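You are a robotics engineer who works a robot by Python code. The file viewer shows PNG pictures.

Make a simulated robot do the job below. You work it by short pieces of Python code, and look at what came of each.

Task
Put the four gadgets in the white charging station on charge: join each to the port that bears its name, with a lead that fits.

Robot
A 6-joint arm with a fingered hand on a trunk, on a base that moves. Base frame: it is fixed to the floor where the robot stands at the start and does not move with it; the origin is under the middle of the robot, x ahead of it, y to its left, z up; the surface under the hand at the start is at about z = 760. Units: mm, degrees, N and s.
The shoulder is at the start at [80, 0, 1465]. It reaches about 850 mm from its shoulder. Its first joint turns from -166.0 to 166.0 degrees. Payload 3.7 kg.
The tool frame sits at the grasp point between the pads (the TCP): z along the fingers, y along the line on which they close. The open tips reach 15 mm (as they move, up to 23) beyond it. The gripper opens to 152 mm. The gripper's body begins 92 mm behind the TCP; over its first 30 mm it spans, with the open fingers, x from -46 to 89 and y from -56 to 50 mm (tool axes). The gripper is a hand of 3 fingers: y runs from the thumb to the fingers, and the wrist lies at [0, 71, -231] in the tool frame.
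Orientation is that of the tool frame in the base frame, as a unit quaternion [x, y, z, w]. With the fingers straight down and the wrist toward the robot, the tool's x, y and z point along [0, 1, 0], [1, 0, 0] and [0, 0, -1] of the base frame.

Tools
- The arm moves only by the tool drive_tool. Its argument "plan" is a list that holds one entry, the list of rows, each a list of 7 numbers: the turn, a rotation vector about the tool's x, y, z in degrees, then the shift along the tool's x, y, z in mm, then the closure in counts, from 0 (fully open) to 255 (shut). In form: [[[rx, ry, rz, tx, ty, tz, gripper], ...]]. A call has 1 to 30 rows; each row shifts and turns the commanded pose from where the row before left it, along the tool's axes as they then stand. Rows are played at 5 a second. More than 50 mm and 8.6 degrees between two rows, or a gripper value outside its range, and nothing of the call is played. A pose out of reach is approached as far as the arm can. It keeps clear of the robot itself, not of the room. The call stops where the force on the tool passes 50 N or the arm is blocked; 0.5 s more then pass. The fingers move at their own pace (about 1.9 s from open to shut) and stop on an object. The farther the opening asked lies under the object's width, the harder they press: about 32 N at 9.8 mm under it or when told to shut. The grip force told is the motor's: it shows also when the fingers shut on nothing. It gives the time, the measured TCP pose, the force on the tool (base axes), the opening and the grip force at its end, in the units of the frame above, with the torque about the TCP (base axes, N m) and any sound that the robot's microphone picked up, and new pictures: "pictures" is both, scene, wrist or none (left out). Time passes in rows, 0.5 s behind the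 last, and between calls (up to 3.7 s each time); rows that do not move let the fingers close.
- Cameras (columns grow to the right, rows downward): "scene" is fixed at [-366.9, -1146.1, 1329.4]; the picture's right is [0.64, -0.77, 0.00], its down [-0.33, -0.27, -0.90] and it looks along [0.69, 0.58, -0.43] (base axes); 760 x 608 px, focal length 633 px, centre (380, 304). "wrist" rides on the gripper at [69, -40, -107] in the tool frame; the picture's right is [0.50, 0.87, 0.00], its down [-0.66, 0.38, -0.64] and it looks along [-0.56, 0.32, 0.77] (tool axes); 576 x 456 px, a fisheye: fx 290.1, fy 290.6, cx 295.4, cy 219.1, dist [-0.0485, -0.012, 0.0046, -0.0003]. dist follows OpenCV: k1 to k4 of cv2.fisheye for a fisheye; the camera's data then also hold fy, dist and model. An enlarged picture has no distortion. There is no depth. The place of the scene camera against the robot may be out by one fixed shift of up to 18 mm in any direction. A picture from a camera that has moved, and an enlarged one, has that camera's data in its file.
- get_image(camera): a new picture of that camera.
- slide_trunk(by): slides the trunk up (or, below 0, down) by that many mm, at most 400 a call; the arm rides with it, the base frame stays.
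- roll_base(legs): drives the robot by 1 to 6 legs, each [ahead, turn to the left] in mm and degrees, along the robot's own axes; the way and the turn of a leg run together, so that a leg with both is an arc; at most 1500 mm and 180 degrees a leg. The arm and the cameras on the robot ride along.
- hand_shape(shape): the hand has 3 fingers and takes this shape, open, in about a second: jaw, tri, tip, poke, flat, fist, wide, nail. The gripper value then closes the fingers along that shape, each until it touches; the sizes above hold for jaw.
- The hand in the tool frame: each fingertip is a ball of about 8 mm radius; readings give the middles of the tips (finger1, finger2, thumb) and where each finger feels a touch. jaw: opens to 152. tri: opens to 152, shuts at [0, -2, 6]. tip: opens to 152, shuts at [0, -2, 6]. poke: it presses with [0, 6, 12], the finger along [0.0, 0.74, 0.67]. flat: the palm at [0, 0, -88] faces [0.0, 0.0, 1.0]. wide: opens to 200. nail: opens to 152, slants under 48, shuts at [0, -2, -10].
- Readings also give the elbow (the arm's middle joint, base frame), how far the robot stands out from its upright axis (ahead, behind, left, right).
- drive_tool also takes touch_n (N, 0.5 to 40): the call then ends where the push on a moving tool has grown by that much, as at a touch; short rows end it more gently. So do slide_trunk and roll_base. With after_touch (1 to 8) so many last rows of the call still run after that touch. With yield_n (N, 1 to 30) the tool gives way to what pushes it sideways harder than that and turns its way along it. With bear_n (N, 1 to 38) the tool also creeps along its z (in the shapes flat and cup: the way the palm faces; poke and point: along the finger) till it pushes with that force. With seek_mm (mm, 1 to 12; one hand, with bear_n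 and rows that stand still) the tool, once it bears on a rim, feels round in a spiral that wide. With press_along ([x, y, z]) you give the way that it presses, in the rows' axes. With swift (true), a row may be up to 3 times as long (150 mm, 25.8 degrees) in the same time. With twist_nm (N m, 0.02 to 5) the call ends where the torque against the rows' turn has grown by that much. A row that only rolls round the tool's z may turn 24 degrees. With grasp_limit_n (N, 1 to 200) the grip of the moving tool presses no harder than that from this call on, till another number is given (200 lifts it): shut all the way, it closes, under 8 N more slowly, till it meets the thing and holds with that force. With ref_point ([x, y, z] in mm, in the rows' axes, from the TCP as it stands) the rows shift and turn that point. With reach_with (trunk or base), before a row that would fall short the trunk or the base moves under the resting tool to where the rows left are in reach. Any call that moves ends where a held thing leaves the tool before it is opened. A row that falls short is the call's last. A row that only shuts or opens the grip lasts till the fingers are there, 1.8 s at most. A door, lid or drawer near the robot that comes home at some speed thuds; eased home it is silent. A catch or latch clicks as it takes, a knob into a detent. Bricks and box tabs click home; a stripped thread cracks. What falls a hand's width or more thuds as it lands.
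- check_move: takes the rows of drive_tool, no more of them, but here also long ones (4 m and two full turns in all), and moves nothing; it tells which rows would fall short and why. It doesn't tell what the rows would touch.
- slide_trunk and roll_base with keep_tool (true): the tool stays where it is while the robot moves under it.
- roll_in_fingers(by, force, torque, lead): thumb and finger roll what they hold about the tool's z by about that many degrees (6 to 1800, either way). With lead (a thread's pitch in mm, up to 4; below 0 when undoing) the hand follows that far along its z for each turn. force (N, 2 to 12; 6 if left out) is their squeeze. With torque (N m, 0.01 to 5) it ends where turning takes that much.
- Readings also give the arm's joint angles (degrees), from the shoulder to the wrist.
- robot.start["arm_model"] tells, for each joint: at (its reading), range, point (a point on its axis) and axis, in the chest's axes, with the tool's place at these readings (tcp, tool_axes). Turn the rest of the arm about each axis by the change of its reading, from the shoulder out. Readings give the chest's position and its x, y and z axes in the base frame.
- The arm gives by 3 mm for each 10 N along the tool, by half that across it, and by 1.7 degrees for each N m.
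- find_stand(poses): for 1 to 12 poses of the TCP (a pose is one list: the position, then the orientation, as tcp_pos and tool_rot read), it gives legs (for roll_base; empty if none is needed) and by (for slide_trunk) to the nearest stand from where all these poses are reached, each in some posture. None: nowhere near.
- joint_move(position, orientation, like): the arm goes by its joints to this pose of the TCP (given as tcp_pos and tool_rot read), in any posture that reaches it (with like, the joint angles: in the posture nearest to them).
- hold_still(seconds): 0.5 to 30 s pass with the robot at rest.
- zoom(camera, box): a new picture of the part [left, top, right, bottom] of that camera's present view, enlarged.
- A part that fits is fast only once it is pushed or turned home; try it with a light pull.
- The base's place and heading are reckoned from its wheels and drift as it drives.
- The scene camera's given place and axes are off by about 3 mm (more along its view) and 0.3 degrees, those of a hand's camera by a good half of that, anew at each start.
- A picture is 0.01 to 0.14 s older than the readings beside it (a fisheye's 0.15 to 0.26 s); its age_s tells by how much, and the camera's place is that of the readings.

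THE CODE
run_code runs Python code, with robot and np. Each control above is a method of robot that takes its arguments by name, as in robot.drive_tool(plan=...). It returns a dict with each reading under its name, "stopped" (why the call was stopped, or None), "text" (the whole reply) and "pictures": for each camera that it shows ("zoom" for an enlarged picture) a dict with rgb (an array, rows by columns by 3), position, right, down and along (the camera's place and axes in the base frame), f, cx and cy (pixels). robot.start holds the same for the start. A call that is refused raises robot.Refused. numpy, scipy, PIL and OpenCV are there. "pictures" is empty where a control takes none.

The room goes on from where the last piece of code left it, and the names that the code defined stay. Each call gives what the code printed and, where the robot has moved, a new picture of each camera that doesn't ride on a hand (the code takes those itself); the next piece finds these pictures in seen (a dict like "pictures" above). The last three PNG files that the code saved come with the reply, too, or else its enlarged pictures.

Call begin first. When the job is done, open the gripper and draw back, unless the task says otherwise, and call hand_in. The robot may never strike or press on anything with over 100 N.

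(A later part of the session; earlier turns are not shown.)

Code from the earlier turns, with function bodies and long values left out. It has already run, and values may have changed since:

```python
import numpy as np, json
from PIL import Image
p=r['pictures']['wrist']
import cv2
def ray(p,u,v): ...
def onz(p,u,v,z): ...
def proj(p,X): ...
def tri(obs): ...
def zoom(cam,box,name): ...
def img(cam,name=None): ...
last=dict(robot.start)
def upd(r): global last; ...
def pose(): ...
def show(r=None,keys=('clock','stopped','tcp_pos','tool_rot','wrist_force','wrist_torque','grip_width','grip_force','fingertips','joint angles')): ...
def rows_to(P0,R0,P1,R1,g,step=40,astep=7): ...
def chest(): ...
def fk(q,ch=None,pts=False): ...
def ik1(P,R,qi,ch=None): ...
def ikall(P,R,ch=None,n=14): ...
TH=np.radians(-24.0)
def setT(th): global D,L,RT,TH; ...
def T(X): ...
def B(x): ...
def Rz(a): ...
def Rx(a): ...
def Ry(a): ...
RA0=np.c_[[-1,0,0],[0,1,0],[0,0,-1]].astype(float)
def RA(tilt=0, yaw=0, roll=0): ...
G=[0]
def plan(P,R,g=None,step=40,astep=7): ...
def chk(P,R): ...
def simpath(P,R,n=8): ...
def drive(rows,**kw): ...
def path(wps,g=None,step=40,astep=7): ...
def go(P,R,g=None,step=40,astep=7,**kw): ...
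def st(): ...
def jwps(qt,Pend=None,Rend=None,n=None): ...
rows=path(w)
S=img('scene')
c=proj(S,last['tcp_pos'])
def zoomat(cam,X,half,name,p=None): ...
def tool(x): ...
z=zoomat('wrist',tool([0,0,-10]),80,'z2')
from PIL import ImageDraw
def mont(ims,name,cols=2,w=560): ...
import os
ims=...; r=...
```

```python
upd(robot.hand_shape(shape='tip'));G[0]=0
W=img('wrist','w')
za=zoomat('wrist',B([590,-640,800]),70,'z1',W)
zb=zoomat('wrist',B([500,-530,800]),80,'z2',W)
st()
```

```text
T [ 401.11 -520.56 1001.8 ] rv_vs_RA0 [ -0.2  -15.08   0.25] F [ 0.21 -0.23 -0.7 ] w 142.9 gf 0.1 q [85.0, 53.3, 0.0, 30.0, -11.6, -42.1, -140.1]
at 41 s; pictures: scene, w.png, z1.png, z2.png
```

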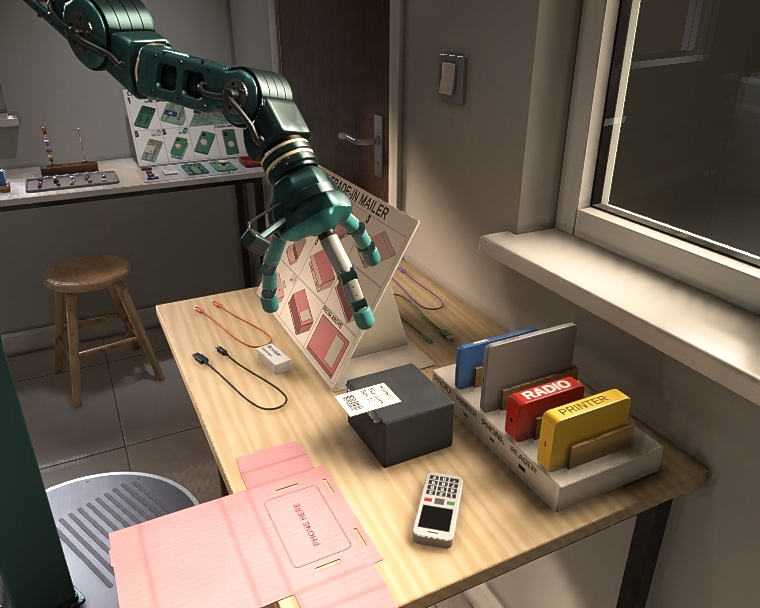

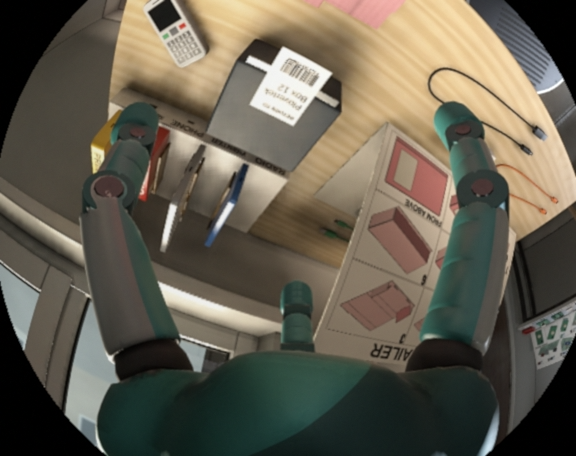

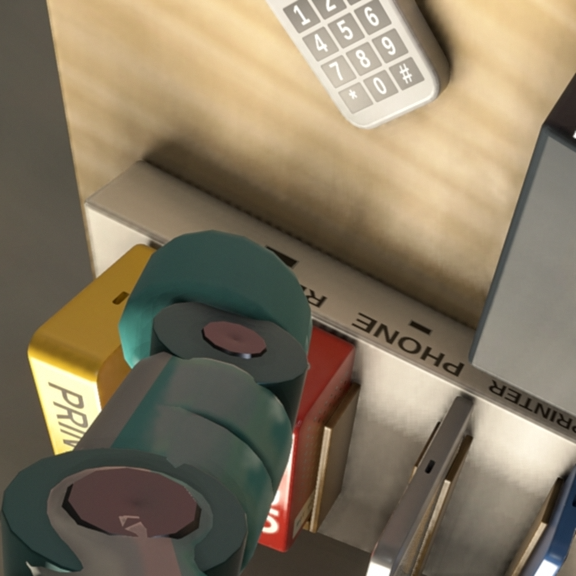

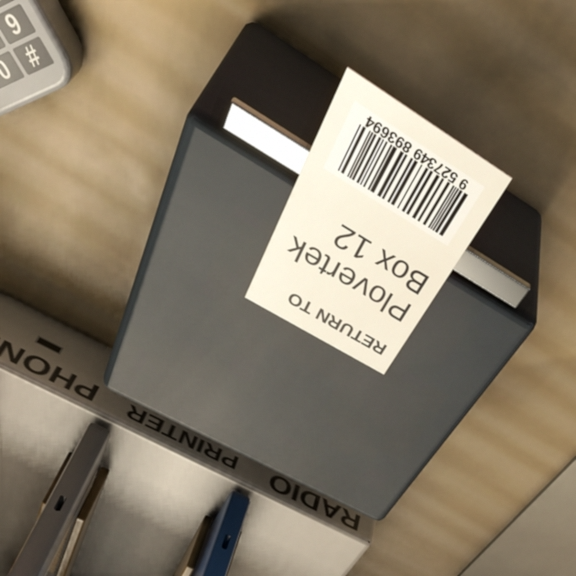

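```python
S=img('scene')
def tt(n,obs):
    X,e=tri(obs);print(n,T(X),e);return T(X)
sz=zoom('scene',[420,310,680,520],'z1')
sb=zoom('scene',[320,350,480,480],'z2')
tt('st top FR',[(sz,410,513),(za,86,205)])
tt('st bot FR',[(sz,398,583),(za,145,160)])
tt('st top FL',[(sz,40,173),(zb,369,543)])
tt('port phone',[(sz,211,376),(za,421,328)])
tt('port reader',[(sz,298,457),(za,281,257)])
tt('printer sock',[(sz,367,387),(za,120,298)])
tt('reader sock',[(sz,187,203),(za,430,467)])
tt('phone sock',[(sz,109,170),(zb,226,541)])
tt('box top BR',[(sb,633,247),(zb,107,384)])
tt('box top BL',[(sb,437,62),(zb,379,519)])
tt('box top FR',[(sb,314,350),(zb,188,117)])
tt('box top FL',[(sb,134,142),(zb,536,324)])
tt('box bot FR',[(sb,309,551),(zb,251,23)])
tt('label FR',[(sb,147,309),(zb,347,68)])
tt('label FL',[(sb,75,216),(zb,512,179)])
tt('label BR',[(sb,386,241),(zb,246,297)])
# sill: lines along l
def line_dz(o1,o2):
    A=[];b=[]
    for p_,u,v in (o1,o2):
        o,d=ray(p_,u,v);o=T(o);d=T(d);A.append([d[2],-d[0]]);b.append(d[2]*o[0]-d[0]*o[2])
    return np.linalg.solve(A,b)
print('sill',line_dz((S,600,300),(p,300,264)), 'corner',tt('c',[(S,480,237),(p,382,233)]))
for z in [200,300,400,760]: print(z,proj(S,[0,0,z]))
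zoom('scene',[0,330,300,570],'z3');
```

```text
st top FR [ 592.24 -755.22  797.39] [0.51, 0.51]
st bot FR [ 591.66 -754.22  756.92] [1.87, 1.87]
st top FL [ 586.88 -457.45  801.04] [1.85, 1.85]
port phone [ 588.13 -620.3   776.21] [1.04, 1.04]
port reader [ 588.91 -686.52  775.92] [1.34, 1.34]
printer sock [ 591.95 -720.51  838.1 ] [1.09, 1.09]
reader sock [ 590.36 -587.04  854.31] [1.59, 1.59]
phone sock [ 588.8  -521.29  837.03] [1.96, 1.96]
box top BR [ 543.31 -587.6   831.25] [1.6, 1.6]
box top BL [ 540.87 -472.23  833.07] [1.88, 1.88]
box top FR [ 437.69 -590.29  831.55] [0.38, 0.38]
box top FL [ 433.57 -473.17  834.19] [0.89, 0.89]
box bot FR [ 436.3  -589.49  760.35] [0.85, 0.85]
label FR [ 401.42 -557.41  835.9 ] [0.29, 0.29]
label FL [ 400.64 -505.93  836.52] [0.45, 0.45]
label BR [ 478.   -556.18  834.5 ] [1.0, 1.0]
c [ 762.9  -306.38  943.59] [8.58, 8.58]
sill [ 676.63 1004.63] corner [ 762.9  -306.38  943.59]
200 [ 88.1  567.89]
300 [ 78.88 534.14]
400 [ 69.05 498.18]
760 [ 27.66 346.71]
at 41 s; pictures: z1.png, z2.png, z3.png
```

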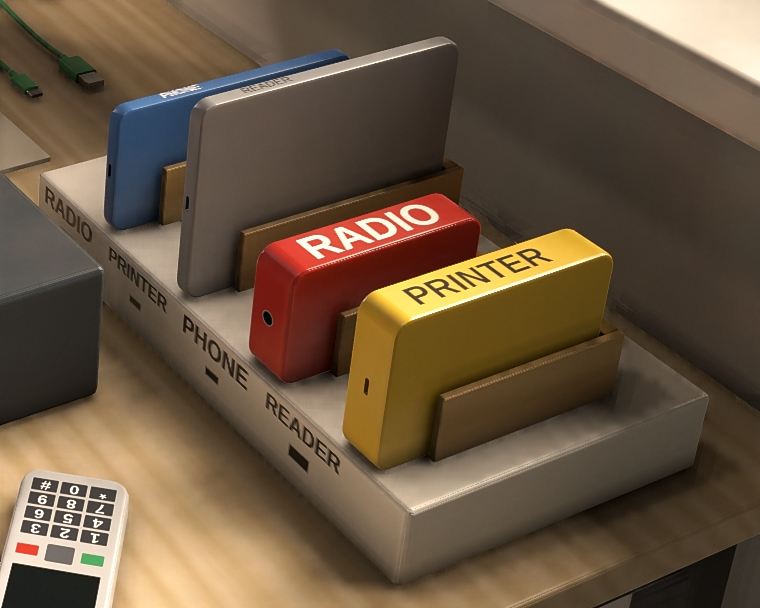

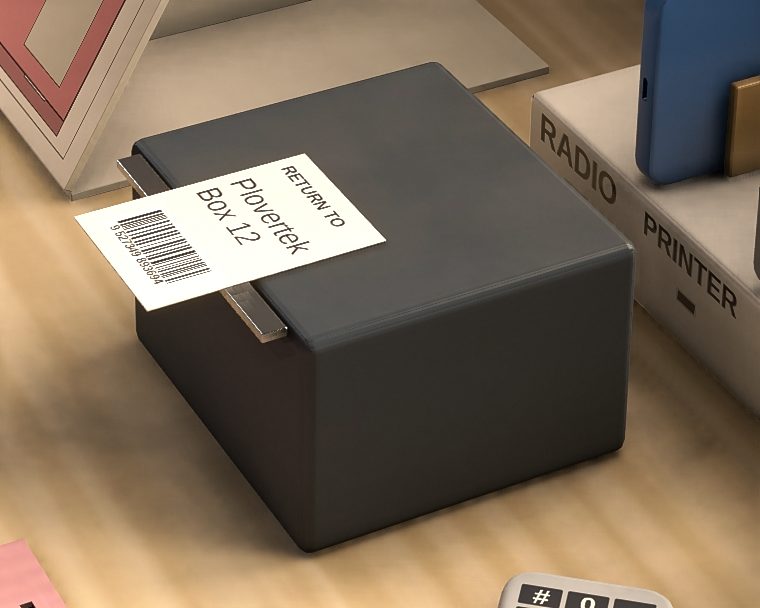

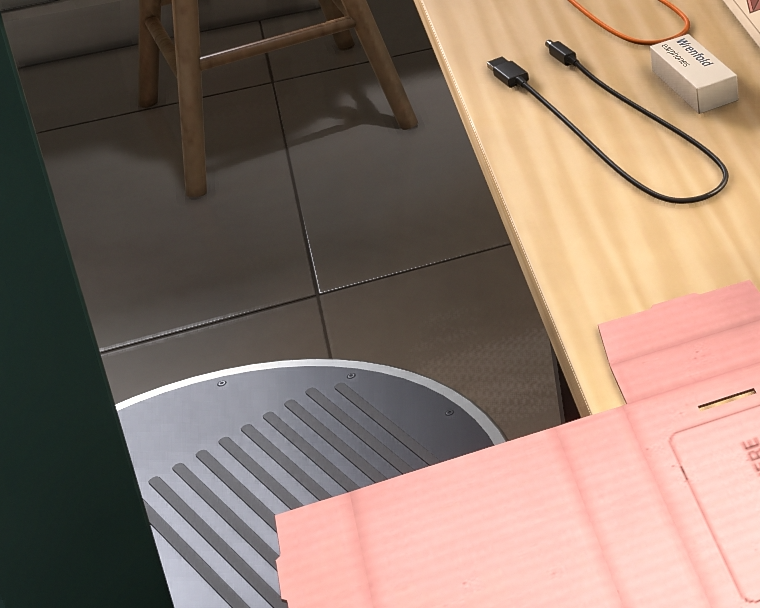

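```python
def ond(p,u,v,dd):
    o,d=ray(p,u,v);o=T(o);d=T(d);return o+d*(dd-o[0])/d[0]
print('switch',ond(S,452,78,825),'sill back',ond(S,500,235,825))
wps=[(B([420,-400,1100]),RA(12)),(B([480,-250,1130]),RA(12)),(B([650,-150,1130]),RA(5))]
rows=path(wps,g=100);print(len(rows));print(robot.check_move(plan=[rows])['text'])
```

```text
switch [ 825.   -101.23 1198.63] sill back [ 825.   -291.9   939.82]
14
every row is in reach
fingertips at the last pose, as now bent (base frame): [[484.0, -333.0, 1119.0], [616.0, -392.0, 1131.0], [499.0, -478.0, 1125.0]]
at 41 s; pictures: scene
```

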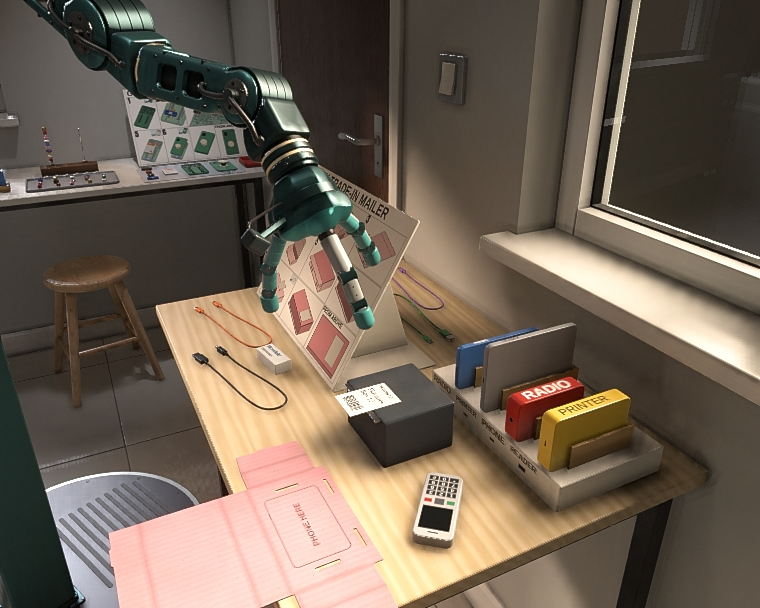

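```python
G[0]=100;drive(rows);st()
Wb1=img('wrist','w')
P=B([720,-200,1130]);R=RA(0);simpath(P,R,3)
```

```text
T [ 649.56 -148.76 1132.2 ] rv_vs_RA0 [ 0.44 -4.83  0.21] F [ 0.29 -0.42  0.7 ] w 92.7 gf 0.1 q [35.4, 58.1, 0.0, 50.1, -37.8, -93.3, -107.2]
[ 36.35  74.47   0.    13.49 -38.94 -77.78 -96.27] 2.4
[ 37.31  74.61   0.    13.48 -39.26 -75.77 -96.85] 28.2
[ 38.19  74.72   0.    13.48 -39.66 -73.8  -97.35] 54.2
at 45 s; pictures: scene, w.png
```

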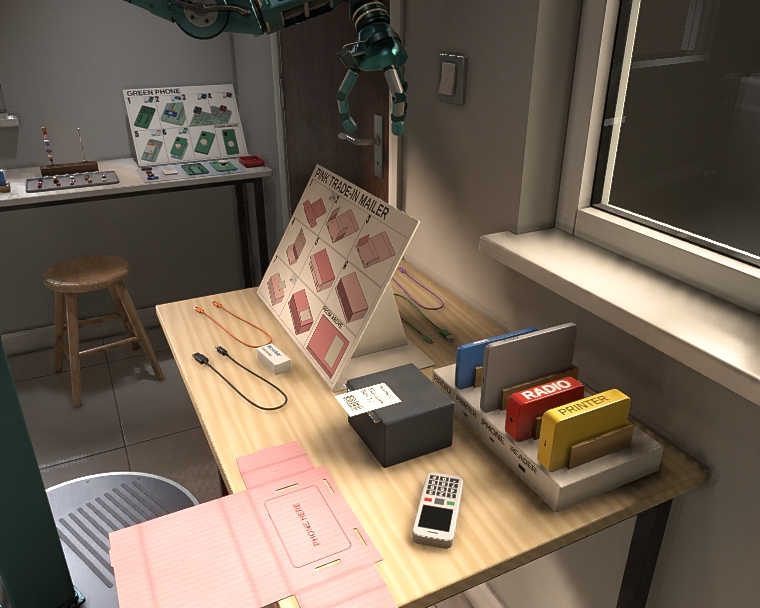

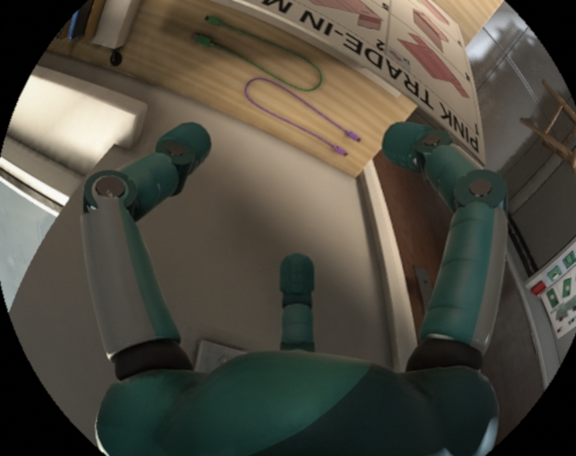

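```python
a=zoom('wrist',[320,115,380,175],'t');b=zoom('wrist',[180,5,240,65],'t');c=zoom('wrist',[20,0,180,160],'t');d_=zoom('wrist',[180,0,400,200],'t')
mont([a,b,c,d_],'m');os.remove('t.png')
for n,uv in dict(p1=(353,136),p2=(339,150),g1=(214,20),g2=(203,40),ploop=(246,88),gloop=(321,80),corner=(357,177)).items(): print(n,T(onz(Wb1,*uv,763)))
tt('sill corner',[(S,480,237),(Wb1,146,104)])
```

```text
p1 [739.89   8.34 763.  ]
p2 [779.19   4.11 763.  ]
g1 [ 666.34 -306.48  763.  ]
g2 [ 706.64 -308.14  763.  ]
ploop [ 756.17 -201.18  763.  ]
gloop [680.34 -99.47 763.  ]
corner [810.85  71.57 763.  ]
sill corner [ 762.22 -305.61  944.85] [8.43, 8.43]
at 45 s; pictures: m.png
```

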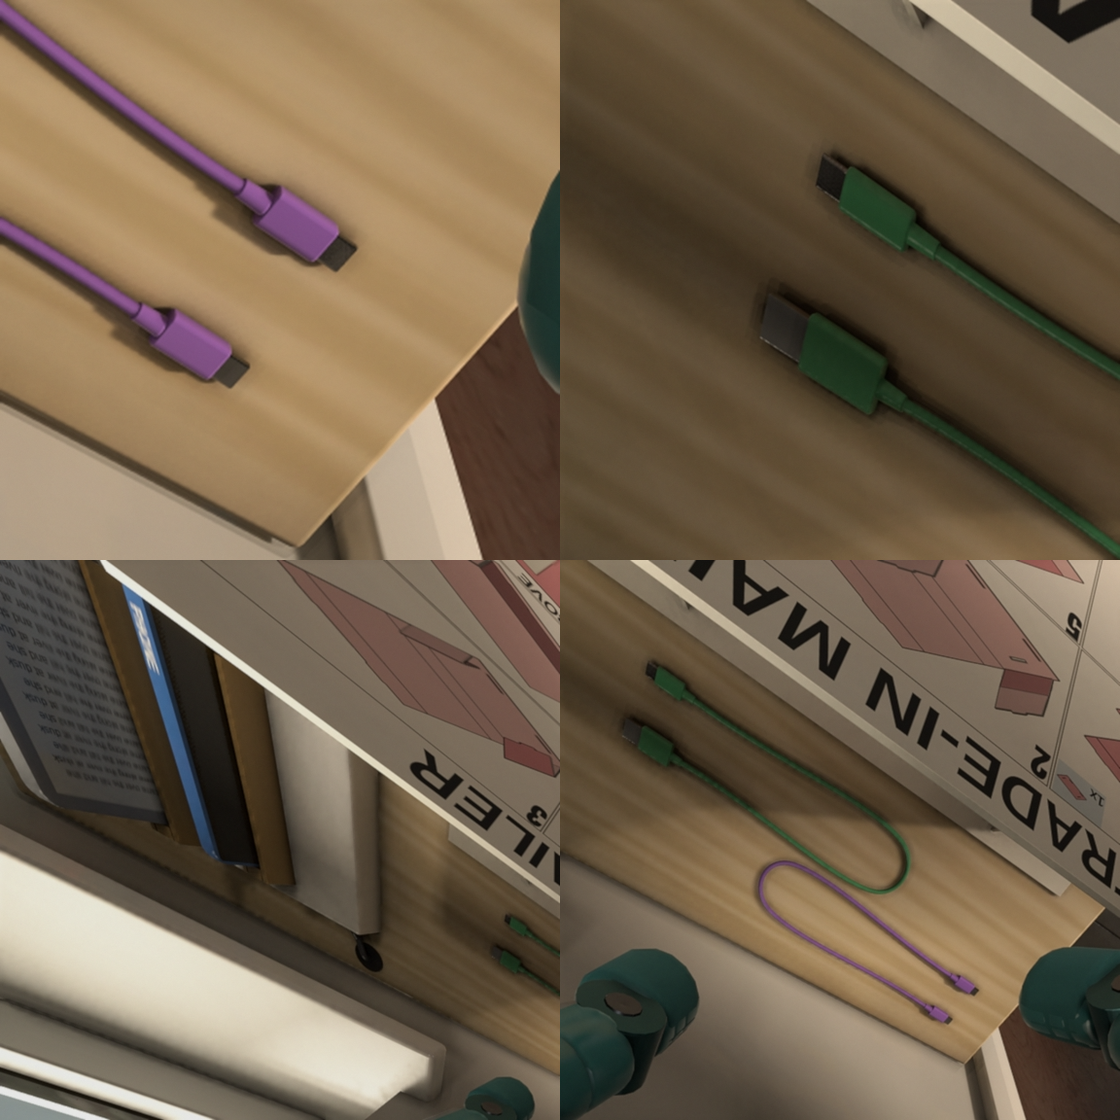

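```python
Pq=B([401.11,-520.56,1001.8]);Rq=RA(15)
e1=np.array([.866,.5,0]);n1=np.array([.5,-.866,0])
def infinger(p_,u,v,off):
    o,d=ray(p_,u,v);o=Rq.T@(o-Pq);d=Rq.T@d
    s=(off-o@n1)/(d@n1);X=o+s*d;return X@e1,X[2]
k=760/560
for n,uv,off in [('base',(62,40),0),('mid',(82,203),9),('dist',(174,291),9),('tip',(250,318),0),('tipend',(277,333),0)]:
    print(n,infinger(ims[0],uv[0]*k,uv[1]*k,off))
wps=[(B([480,-150,1130]),RA(10)),(B([330,-130,1050]),RA(0))]
rows=path(wps,g=0);print(robot.check_move(plan=[rows])['text']);simpath(*wps[-1],4)
```

```text
base (np.float64(42.970026961374316), np.float64(-88.4846329837282))
mid (np.float64(50.297799667334395), np.float64(-43.55872335487396))
dist (np.float64(33.6704130897386), np.float64(-11.00524724285799))
tip (np.float64(17.864317036306065), np.float64(7.213644721322908))
tipend (np.float64(11.659684025640829), np.float64(13.68071173489352))
every row is in reach
fingertips at the last pose, as now bent (base frame): [[218.0, -209.0, 1041.0], [303.0, -248.0, 1042.0], [227.0, -303.0, 1042.0]]
[  36.5    41.85    0.     80.12  -39.22 -104.37 -117.49] 0.0
[  38.02   28.95    0.    100.5   -40.73 -110.08 -124.44] 0.0
[  40.2    16.74    0.    116.51  -41.46 -112.57 -129.44] 0.0
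[  43.56    4.09    0.    129.31  -40.71 -111.73 -132.56] 0.0
at 45 s; pictures: scene
```

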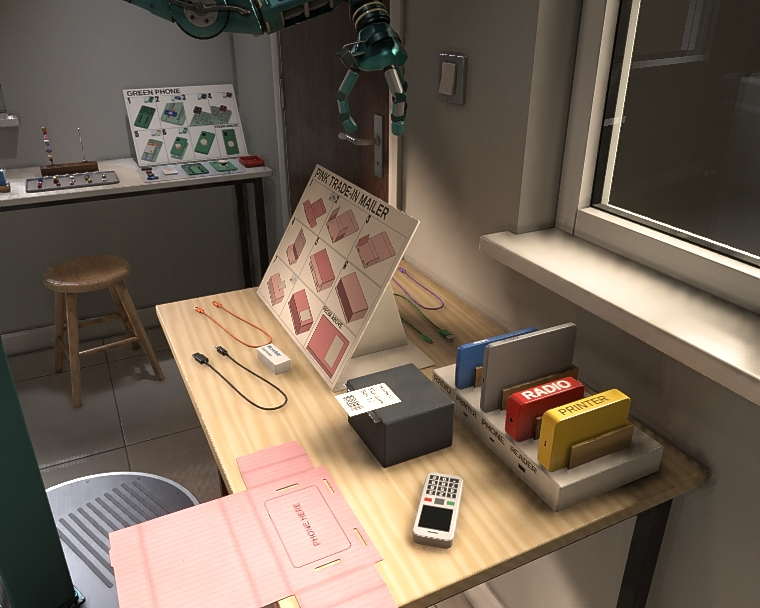

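```python
G[0]=0;drive(rows);st()
Wc0=img('wrist','w0')
go(B([310,-130,900]),RA(0));st()
Wc=img('wrist','w')
a=zoomat('wrist',B([275,-178,763]),25,'t',Wc);b=zoomat('wrist',B([314,-175,763]),25,'t',Wc);c=zoomat('wrist',B([312,10,763]),25,'t',Wc);d_=zoomat('wrist',B([352,18,763]),25,'t',Wc)
mont([a,b,c,d_],'m');os.remove('t.png');V1=[a,b,c,d_]
```

```text
T [ 331.14 -128.85 1047.9 ] rv_vs_RA0 [-0.02 -0.47 -0.01] F [-0.26  0.1   0.  ] w 151.3 gf 0.1 q [43.5, 3.2, 0.0, 129.6, -40.4, -110.9, -131.7]
T [ 308.66 -130.98  899.  ] rv_vs_RA0 [-0.41  0.26  0.1 ] F [-0.9  -0.18 -1.4 ] w 151.3 gf 0.1 q [45.2, -7.6, 0.0, 107.1, -37.4, -84.2, -112.5]
at 49 s; pictures: scene, w0.png, w.png, m.png
```

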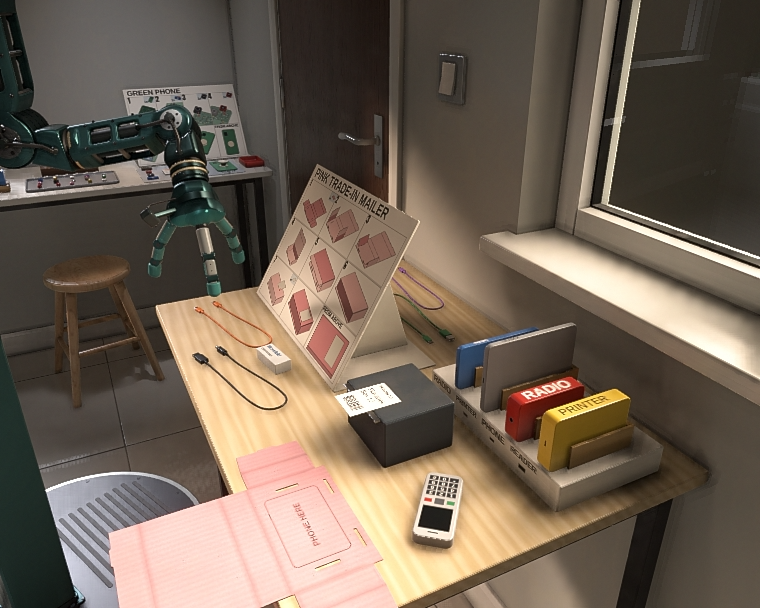

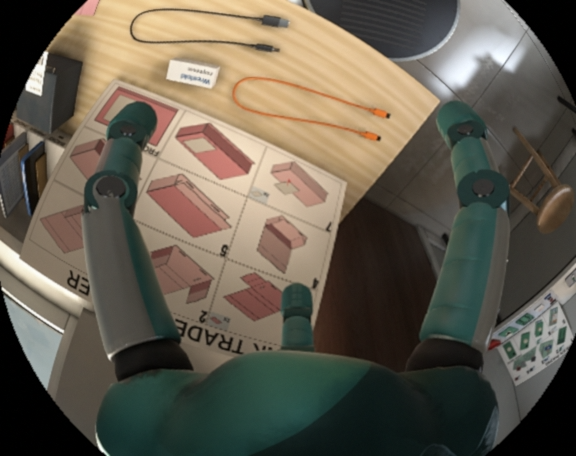

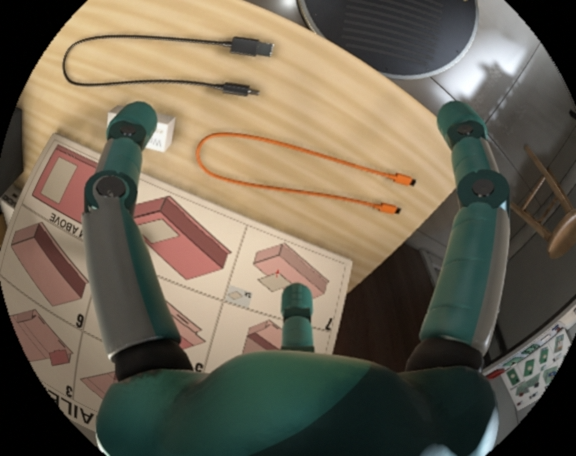

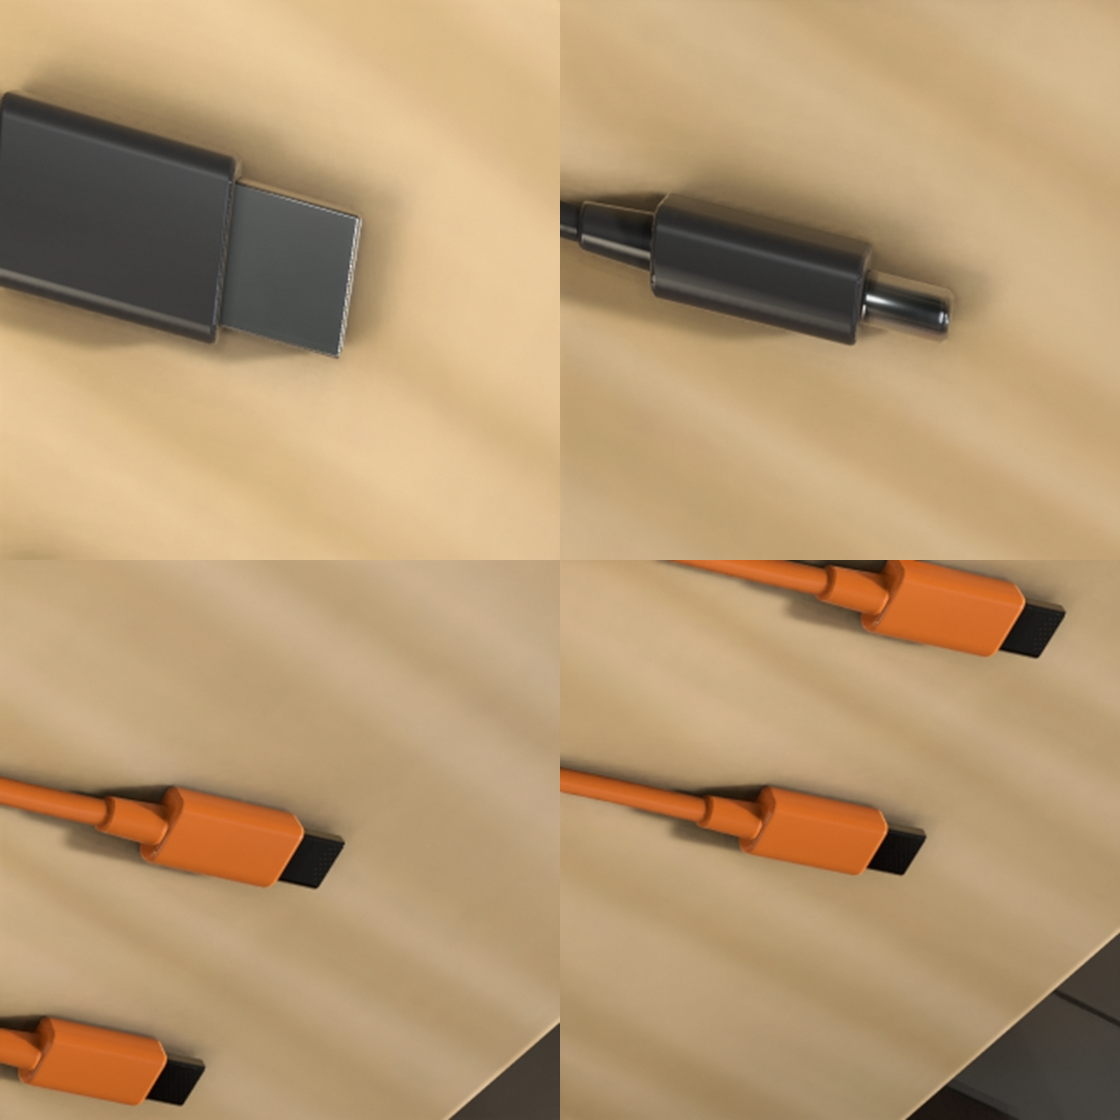

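```python
def projN(p,X):
    q=X-np.array(p['position']);c=np.stack([q@p['right'],q@p['down'],q@p['along']],-1)
    if p.get('model')=='fisheye':
        r=np.hypot(c[...,0],c[...,1])+1e-9;th=np.arctan2(r,c[...,2]);k=p['dist']
        td=th*(1+k[0]*th**2+k[1]*th**4+k[2]*th**6+k[3]*th**8)
        return np.stack([p['cx']+p['f']*td*c[...,0]/r,p['cy']+p['fy']*td*c[...,1]/r],-1)
    return np.stack([p['cx']+p['f']*c[...,0]/c[...,2],p['cy']+p.get('fy',p['f'])*c[...,1]/c[...,2]],-1)
def rect(p,O,ex,ey,xr,yr,n=560,grid=5,gain=1.0):
    # picture of plane O+x*ex+y*ey (base frame); x to the right, y up
    s=n/(xr[1]-xr[0]);h=int((yr[1]-yr[0])*s)
    xs=xr[0]+(np.arange(n)+.5)/s;ys=yr[1]-(np.arange(h)+.5)/s
    X=np.array(O)[None,None]+xs[None,:,None]*np.array(ex)+ys[:,None,None]*np.array(ey)
    uv=projN(p,X).astype(np.float32)
    im=cv2.remap(p['rgb'],uv[...,0]-.5,uv[...,1]-.5,cv2.INTER_CUBIC)
    if gain!=1: im=(255*(im/255.)**(1/gain)).astype(np.uint8)
    I=Image.fromarray(im);dr=ImageDraw.Draw(I,'RGBA')
    for x in np.arange(np.ceil(xr[0]/grid)*grid,xr[1],grid):
        u=(x-xr[0])*s;dr.line([u,0,u,h],fill=(0,255,255,70));dr.text((u+2,2),'%g'%x,fill=(255,255,0,255))
    for y in np.arange(np.ceil(yr[0]/grid)*grid,yr[1],grid):
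        v=(yr[1]-y)*s;dr.line([0,v,n,v],fill=(0,255,255,70));dr.text((2,v+1),'%g'%y,fill=(255,255,0,255))
    return I
def top(p,d0,l0,z,half=25,**k):  # x=d, y=l
    return rect(p,[0,0,z],D,L,(d0-half,d0+half),(l0-half,l0+half),**k)
a=zoomat('wrist',B([272,-192,763]),32,'t',Wc);b=zoomat('wrist',B([312,-186,763]),32,'t',Wc)
s1=zoom('scene',[170,330,270,410],'t');s2=zoom('scene',[170,280,270,360],'t');os.remove('t.png')
mont([top(a,272,-190,768),top(b,312,-186,768),top(c,312,5,767),top(s1,275,-190,768),top(s1,315,-186,768),top(s2,315,10,767)],'m',cols=3,w=500)
```

```text
at 49 s; pictures: m.png
```

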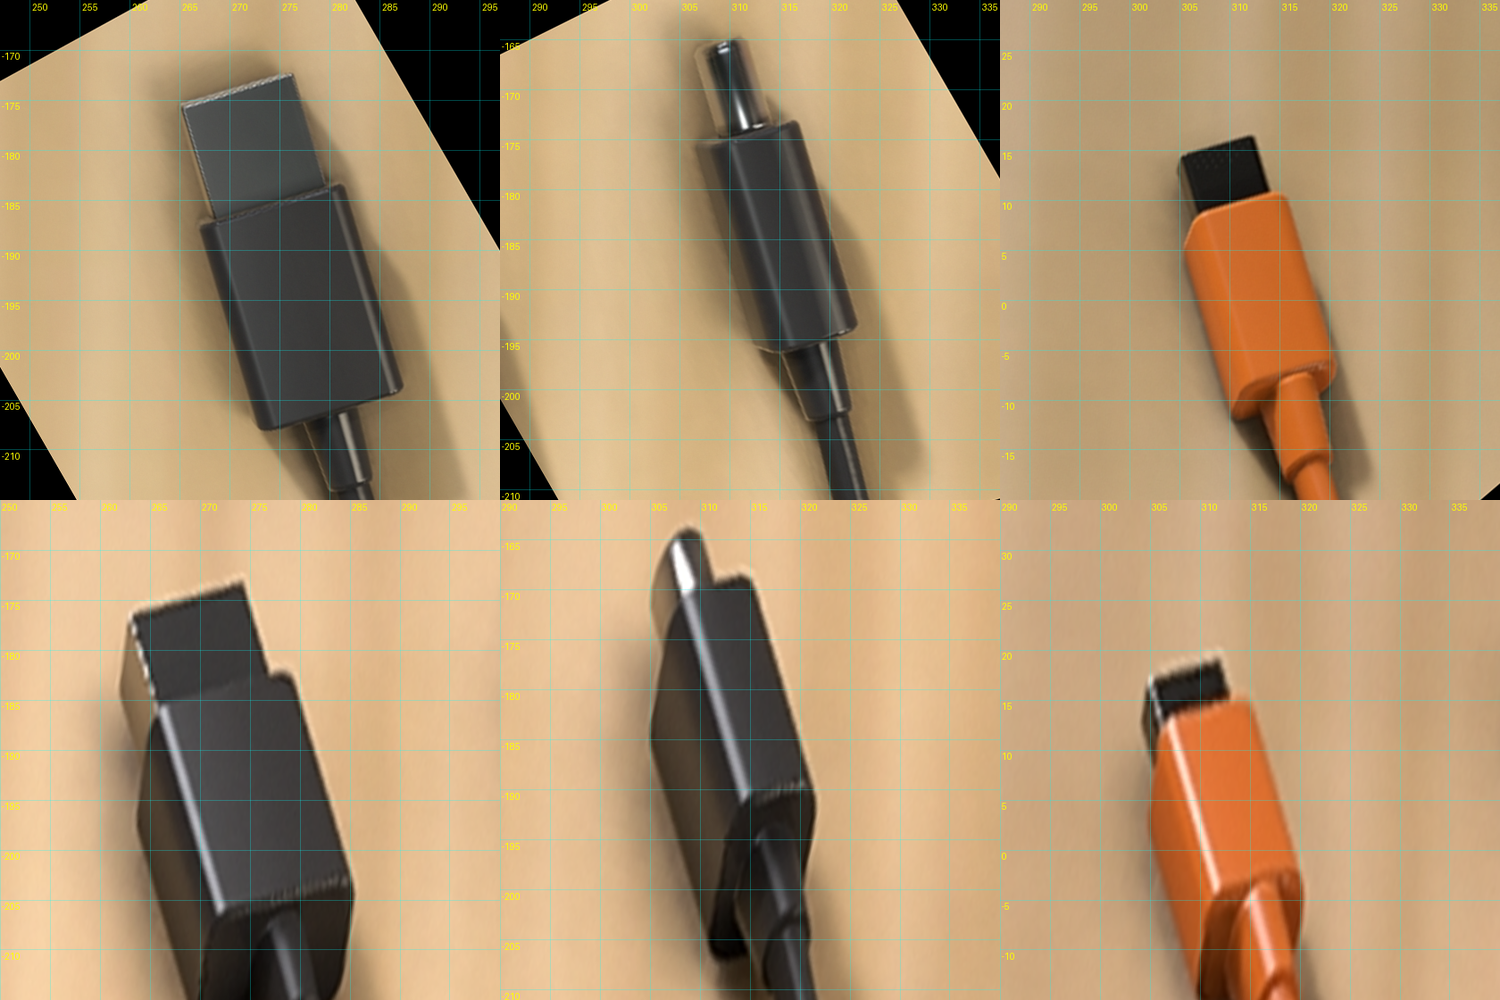

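```python
for yaw in [-60,-120,-160,-200]:
    P=B([330,-200,1000]);R=RT@Ry(15)@Rz(yaw)@RA0
    print(yaw,ikall(P,R), T(R@np.array([-.56,.32,.77])))
```

```text
-60 [] [ 0.34 -0.32 -0.89]
-120 [] [-0.2  -0.64 -0.74]
-160 [] [-0.6  -0.49 -0.64]
-200 [] [-0.81 -0.11 -0.58]
at 49 s; pictures: none, as the robot has not moved
```

```python
rng=np.random.default_rng(1);best=[]
qs=np.array(last['joint angles'])
camT=np.array([69,-40,-107.]);camA=np.array([-.56,.32,.77])
for k in range(6000):
    q=np.array([rng.uniform(20,70),rng.uniform(-10,60),0,rng.uniform(40,130),rng.uniform(-60,20),rng.uniform(-110,-60),rng.uniform(-130,120)])
    P,R,J=fk(q,pts=True);t=T(P)
    if t[2]<920 or t[0]>380 or t[0]<200: continue
    c=P+R@camT;v=np.array([-150,0,800])-c;v/=np.linalg.norm(v)
    best.append((np.degrees(np.arccos(v@(R@camA)))+0.05*np.abs(q-qs).max(),q,t))
best.sort(key=lambda x:x[0])
for b in best[:5]: print(b)
```

```text
code20:9: RuntimeWarning: invalid value encountered in arccos
  best.append((np.degrees(np.arccos(v@(R@camA)))+0.05*np.abs(q-qs).max(),q,t))
(np.float64(24.952510404259158), array([ 66.79,  16.5 ,   0.  ,  80.5 ,  -1.41, -88.38, 119.33]), array([ 293.38, -291.21,  920.37]))
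(np.float64(27.962171012398112), array([  59.48,    3.38,    0.  ,  114.09,  -15.35, -104.82,  112.01]), array([ 239.24, -256.52, 1018.48]))
(np.float64(30.833852402701293), array([  58.76,   41.67,    0.  ,  128.44,  -55.46, -107.48,  117.27]), array([ 245.43, -344.68, 1371.4 ]))
(np.float64(31.412681059278377), array([  53.78,   30.88,    0.  ,   68.97,  -21.74, -108.45,  118.83]), array([ 331.06, -287.44, 1031.25]))
(np.float64(34.90299868324079), array([  68.08,   40.74,    0.  ,   88.71,  -37.85, -101.97,  112.48]), array([ 281.52, -444.74, 1230.09]))
at 49 s; pictures: none, as the robot has not moved
```

```python
def jmove(qt,run=True,verbose=False,**kw):
    w=jwps(np.array(qt,float))
    if verbose:
        for a,b in w[::3]: print(T(a),T(b[:,2]))
    rows=path(w)
    if run: return drive(rows,**kw)
    return rows
G[0]=150
go(B([310,-200,1020]),RA(0));st()
rows=jmove([55,10,0,110,-15,-100,100],run=False,verbose=True);print(len(rows))
```

```text
T [ 309.99 -200.11 1019.4 ] rv_vs_RA0 [ 0.36 -0.04 -0.01] F [ 0.45 -0.02  1.2 ] w 93.5 gf 0.0 q [58.5, 3.1, 0.0, 122.7, -32.2, -98.9, -137.3]
[ 319.75 -199.36 1018.9 ] [ 0.06  0.01 -1.  ]
[ 348.41 -199.84 1020.12] [ 0.22  0.   -0.97]
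[ 375.08 -204.43 1025.  ] [ 0.37 -0.03 -0.93]
[ 398.46 -212.87 1032.84] [ 0.5  -0.1  -0.86]
[ 417.47 -224.66 1042.73] [ 0.6  -0.18 -0.78]
[ 431.27 -239.04 1053.69] [ 0.67 -0.29 -0.69]
[ 439.37 -255.08 1064.65] [ 0.69 -0.4  -0.6 ]
[ 441.63 -271.67 1074.61] [ 0.68 -0.52 -0.52]
[ 438.26 -287.66 1082.68] [ 0.63 -0.64 -0.45]
[ 429.8  -301.86 1088.15] [ 0.54 -0.74 -0.4 ]
[ 417.12 -313.16 1090.52] [ 0.42 -0.83 -0.37]
[ 401.33 -320.61 1089.55] [ 0.29 -0.89 -0.36]
[ 383.73 -323.43 1085.27] [ 0.14 -0.91 -0.38]
[ 365.69 -321.15 1077.96] [-0.01 -0.91 -0.42]
[ 348.64 -313.58 1068.13] [-0.16 -0.87 -0.48]
[ 333.92 -300.87 1056.46] [-0.29 -0.79 -0.54]
48
at 50 s; pictures: scene
```

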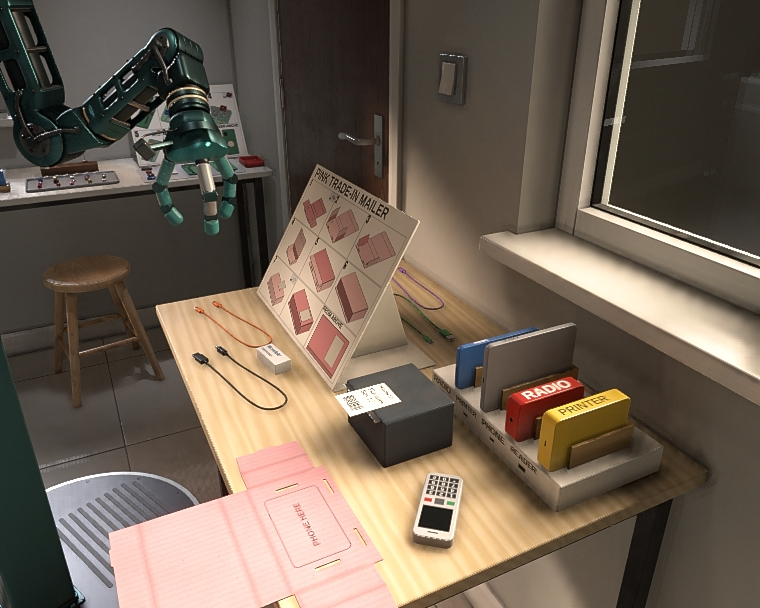

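```python
G[0]=0
jmove([55,10,0,110,-15,-100,125]);st()
Wr=img('wrist');Image.fromarray(Wr['rgb']).resize((1152,912),Image.LANCZOS).save('w.png')
print({k:v for k,v in Wr.items() if k!='rgb'}, last['stands out'])
```

```text
T [ 306.75 -258.48 1031.6 ] rv_vs_RA0 [ 3.62 50.85 94.  ] F [-0.09 -0.04  0.2 ] w 151.2 gf 0.0 q [55.0, 10.0, 0.0, 110.1, -15.1, -100.0, 125.0]
{'position': array([ 269.2, -408.1, 1114.6]), 'right': array([-0.69, -0.16,  0.7 ]), 'down': array([0.2, 0.9, 0.4]), 'along': array([-0.7 ,  0.41, -0.59]), 'f': 290.1, 'cx': 295.4, 'cy': 219.1, 'fy': 290.6, 'dist': array([-0.05, -0.01,  0.  , -0.  ]), 'model': 'fisheye', 'age_s': 0.163} [324.0, 268.0, 304.0, 433.0]
at 62 s; pictures: scene, w.png
```

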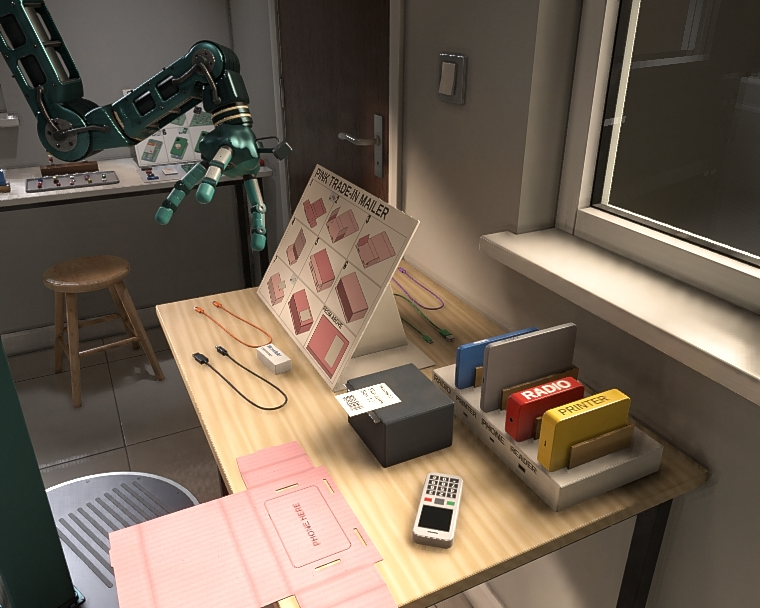

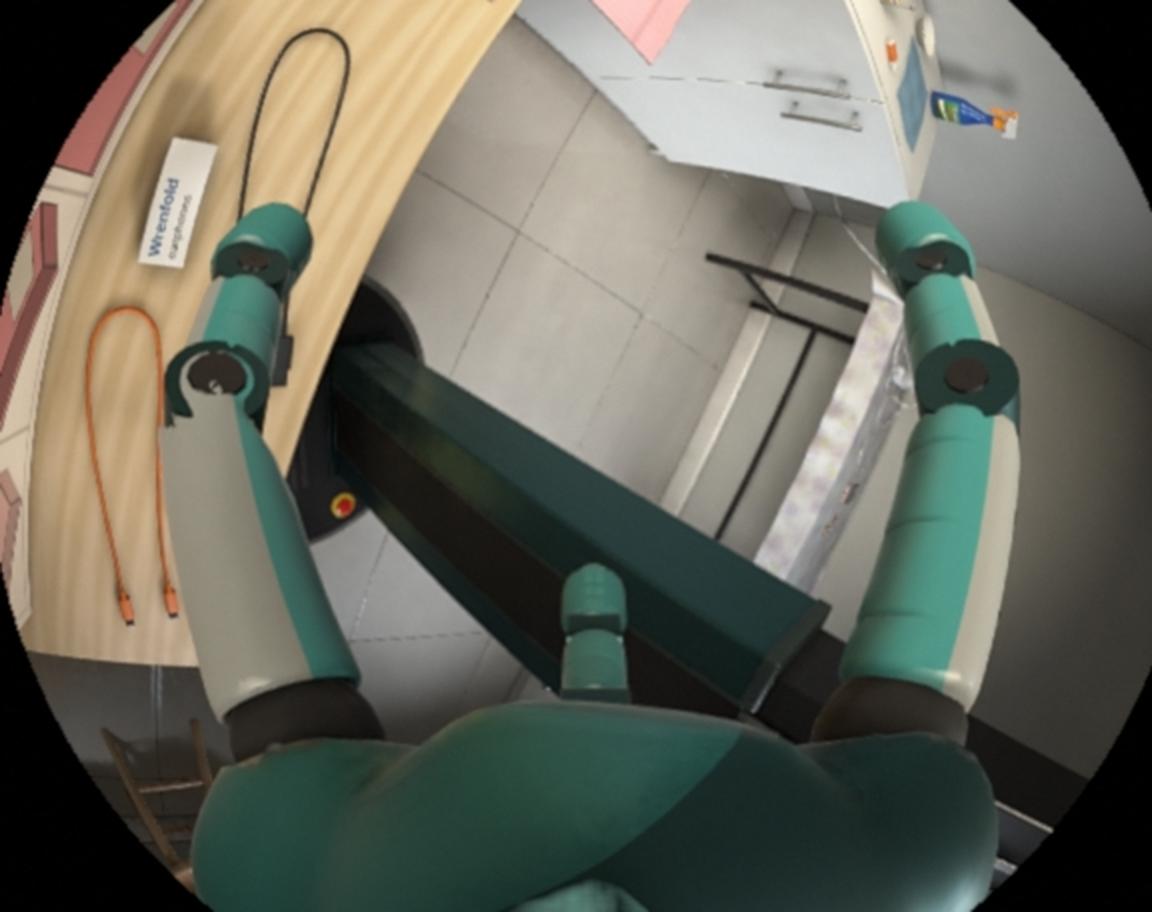

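```python
for n,uv,z in [('cab bottom1',(520,20),100),('cab bottom2',(668,160),100),('cab top',(915,205),900),('iron foot',(708,257),0),('wall',(668,500),0),('wall2',(795,212),0),('col RB bottom',(420,362),300),('col RF bottom',(335,372),300),('col LF',(338,470),300),('base',(365,277),300),('base2',(422,355),300),('base3',(310,543),300),('base4',(370,512),300)]:
    X=onz(Wr,uv[0]/2,uv[1]/2,z);print(n,X,T(X))
for uv in [(60,484),(110,472),(170,484),(198,503)]: print([onz(S,*uv,z) for z in (250,300,350)])
for uv in [(305,20),(340,58),(400,77),(460,55),(478,10)]: print([onz(Wc,*uv,z) for z in (250,300,350)])
for uv in [(0,345),(80,600)]:
    o,d=ray(S,*uv);print(o+d*(-80-o[1])/d[1])
```

```text
cab bottom1 [-462.41 -778.31  100.  ] [-105.86 -899.1   100.  ]
cab bottom2 [-1046.57  -532.99   100.  ] [-739.3  -912.58  100.  ]
cab top [-648.62 -512.22  900.  ] [-384.2  -731.76  900.  ]
iron foot [-1509.73  -243.5      0.  ] [-1280.16  -836.51     0.  ]
wall [-1629.33   800.41     0.  ] [-1814.02    68.5      0.  ]
wall2 [-2161.81  -504.26     0.  ] [-1769.81 -1339.95     0.  ]
col RB bottom [-214.83  -84.87  300.  ] [-161.74 -164.91  300.  ]
col RF bottom [-54.56 -90.94 300.  ] [ -12.85 -105.27  300.  ]
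col LF [-55.79  84.95 300.  ] [-85.52  54.92 300.  ]
base [-101.12 -239.39  300.  ] [   4.99 -259.82  300.  ]
base2 [-217.95  -97.08  300.  ] [-159.63 -177.33  300.  ]
base3 [ 11.46 216.42 300.  ] [-77.55 202.37 300.  ]
base4 [-116.01  188.35  300.  ] [-182.59  124.88  300.  ]
[array([ 69.06, 251.04, 250.  ]), array([ 48.87, 186.32, 300.  ]), array([ 28.67, 121.6 , 350.  ])]
[array([171.8 , 197.28, 250.  ]), array([146.84, 135.05, 300.  ]), array([121.89,  72.82, 350.  ])]
[array([243.88,  41.05, 250.  ]), array([215.59, -13.94, 300.  ]), array([187.29, -68.93, 350.  ])]
[array([248.5 , -67.94, 250.  ]), array([ 220.  , -117.88,  300.  ]), array([ 191.49, -167.82,  350.  ])]
[array([ 139.67, -231.16,  250.  ]), array([ 140.36, -232.55,  300.  ]), array([ 141.05, -233.95,  350.  ])]
[array([ 232.69, -130.5 ,  250.  ]), array([ 227.25, -138.53,  300.  ]), array([ 221.8 , -146.56,  350.  ])]
[array([251.5 ,  40.82, 250.  ]), array([244.82,  21.5 , 300.  ]), array([238.13,   2.18, 350.  ])]
[array([127.52, 212.54, 250.  ]), array([129.01, 181.9 , 300.  ]), array([130.49, 151.26, 350.  ])]
[array([-46.79, 248.34, 250.  ]), array([-33.81, 215.34, 300.  ]), array([-20.83, 182.34, 350.  ])]
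[-65.26 -80.   820.03]
[-56.47 -80.   213.47]
at 62 s; pictures: none, as the robot has not moved
```

```python
G[0]=200
jmove([55,10,0,115,-15,-100,-130]);st()
jmove([0,10,0,115,-15,-100,-130]);st()
def basepose():
    x,y,h=last['robot x, y, heading'];t=T([x,y,0]);return t[0],t[1],h-np.degrees(TH)
def roll(legs,**kw):
    r=upd(robot.roll_base(legs=legs,**kw));print('roll',r['stopped'],np.array(basepose()));return r
roll([[0,-113.8]]);roll([[420,0]]);roll([[0,90]]);st()
```

```text
T [ 400.24 -147.13 1021.7 ] rv_vs_RA0 [ 14.15 -10.06   6.72] F [-0.54 -0.02  0.  ] w 32.6 gf 0.0 q [55.1, 10.2, 0.0, 115.2, -15.1, -100.6, -130.1]
T [ 407.64  198.9  1018.9 ] rv_vs_RA0 [17.87 -2.75 61.41] F [-0.3   0.19  0.3 ] w 32.6 gf 0.0 q [-0.2, 9.9, 0.0, 115.0, -15.3, -100.0, -129.9]
roll None [ -0.21  -2.72 -91.4 ]
roll None [  -6.32 -425.89  -91.6 ]
roll None [ -10.95 -428.28    0.6 ]
T [ 444.68 -404.28 1019.8 ] rv_vs_RA0 [16.53 -6.19 38.22] F [-0.46 -0.2  -0.7 ] w 32.6 gf 0.0 q [0.0, 10.0, 0.0, 115.0, -15.1, -100.0, -129.9]
at 88 s; pictures: scene
```

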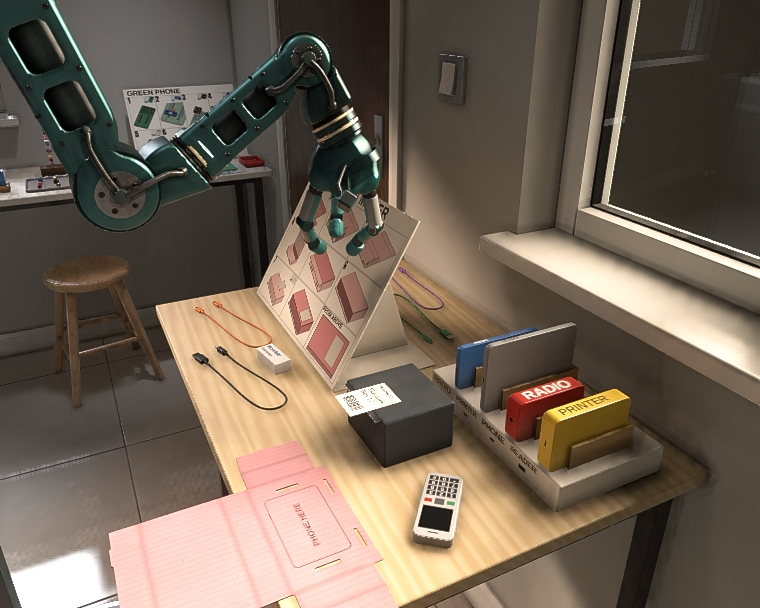

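```python
RT0=RT.copy();OT=np.zeros(3)
def T(X): return RT.T@(np.array(X,float)-OT)
def B(x): return RT@np.array(x,float)+OT
def Tv(v): return RT.T@np.array(v,float)
def Bv(v): return RT@np.array(v,float)
def fixscene(p):
    p=dict(p);M=RT@RT0.T
    p['position']=M@np.array(p['position'])+OT
    for k in('right','down','along'): p[k]=M@np.array(p[k])
    return p
def zoom(cam,box,name=None):
    r=robot.zoom(camera=cam,box=[int(round(b)) for b in box]); p=r['pictures']['zoom']
    if cam=='scene': p=fixscene(p)
    if name and name!='t': Image.fromarray(p['rgb']).save(name+'.png')
    return p
def img(cam,name=None):
    p=robot.get_image(camera=cam)['pictures'][cam]
    if cam=='scene': p=fixscene(p)
    if name: Image.fromarray(p['rgb']).save(name+'.png')
    return p
def zoomat(cam,X,half,name=None,p=None):
    p=p or img(cam);c=proj(p,X)
    asp=0.8 if cam=='scene' else 1
    h,w=p['rgb'].shape[:2]
    c=np.clip(c,[half,half*asp],[w-half,h-half*asp])
    return zoom(cam,[c[0]-half,c[1]-half*asp,c[0]+half,c[1]+half*asp],name)
def st():
    P,R=pose(); print('T',T(P),'zdir',Tv(R[:,2]),'ydir',Tv(R[:,1]),'F',Tv(last['wrist_force']),'w',last['grip_width'],'gf',last['grip_force'],'q',last['joint angles'])
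def top(p,d0,l0,z,half=25,**k): return rect(p,B([0,0,z]),D,L,(d0-half,d0+half),(l0-half,l0+half),**k)
def front(p,d0,l0,z0,half=25,**k): return rect(p,B([d0,0,0]),-L,np.array([0,0,1.]),(-l0-half,-l0+half),(z0-half,z0+half),**k)
def goj(P,R,like=None,**kw):
    q,e=ik1(P,R,np.array(last['joint angles']) if like is None else np.array(like,float))
    if e>1: print('no ik',q,e);return None
    return drive(path(jwps(q,P,R)),**kw)
P=B([470,-600,960]);R=RA(15,yaw=15)
print(ikall(P,R));simpath(P,R,4)
```

```text
[array([  21.5 ,    8.85,    0.  ,   99.62,  -24.91,  -74.06, -120.91])]
[   5.79    8.4     0.    113.14  -17.34  -94.08 -129.12] 0.0
[  11.4     7.6     0.    110.03  -19.55  -87.68 -127.5 ] 0.0
[  16.67    7.74    0.    105.54  -21.99  -80.95 -124.83] 0.0
[  21.5     8.85    0.     99.62  -24.91  -74.06 -120.91] 0.0
at 88 s; pictures: none, as the robot has not moved
```

```python
go(P,R,g=0);st()
Wa=img('wrist','w')
Za=zoomat('wrist',B([585,-680,800]),80,'z1',Wa)
Za2=zoomat('wrist',B([560,-530,810]),80,'z2',Wa)
```

```text
T [ 469.74 -600.45  960.2 ] zdir [ 0.25  0.07 -0.97] ydir [-0.26  0.96  0.  ] F [ 1.07  0.8  -0.5 ] w 151.3 gf 0.0 q [21.5, 8.6, 0.0, 100.0, -24.8, -74.1, -121.1]
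at 90 s; pictures: scene, w.png, z1.png, z2.png
```

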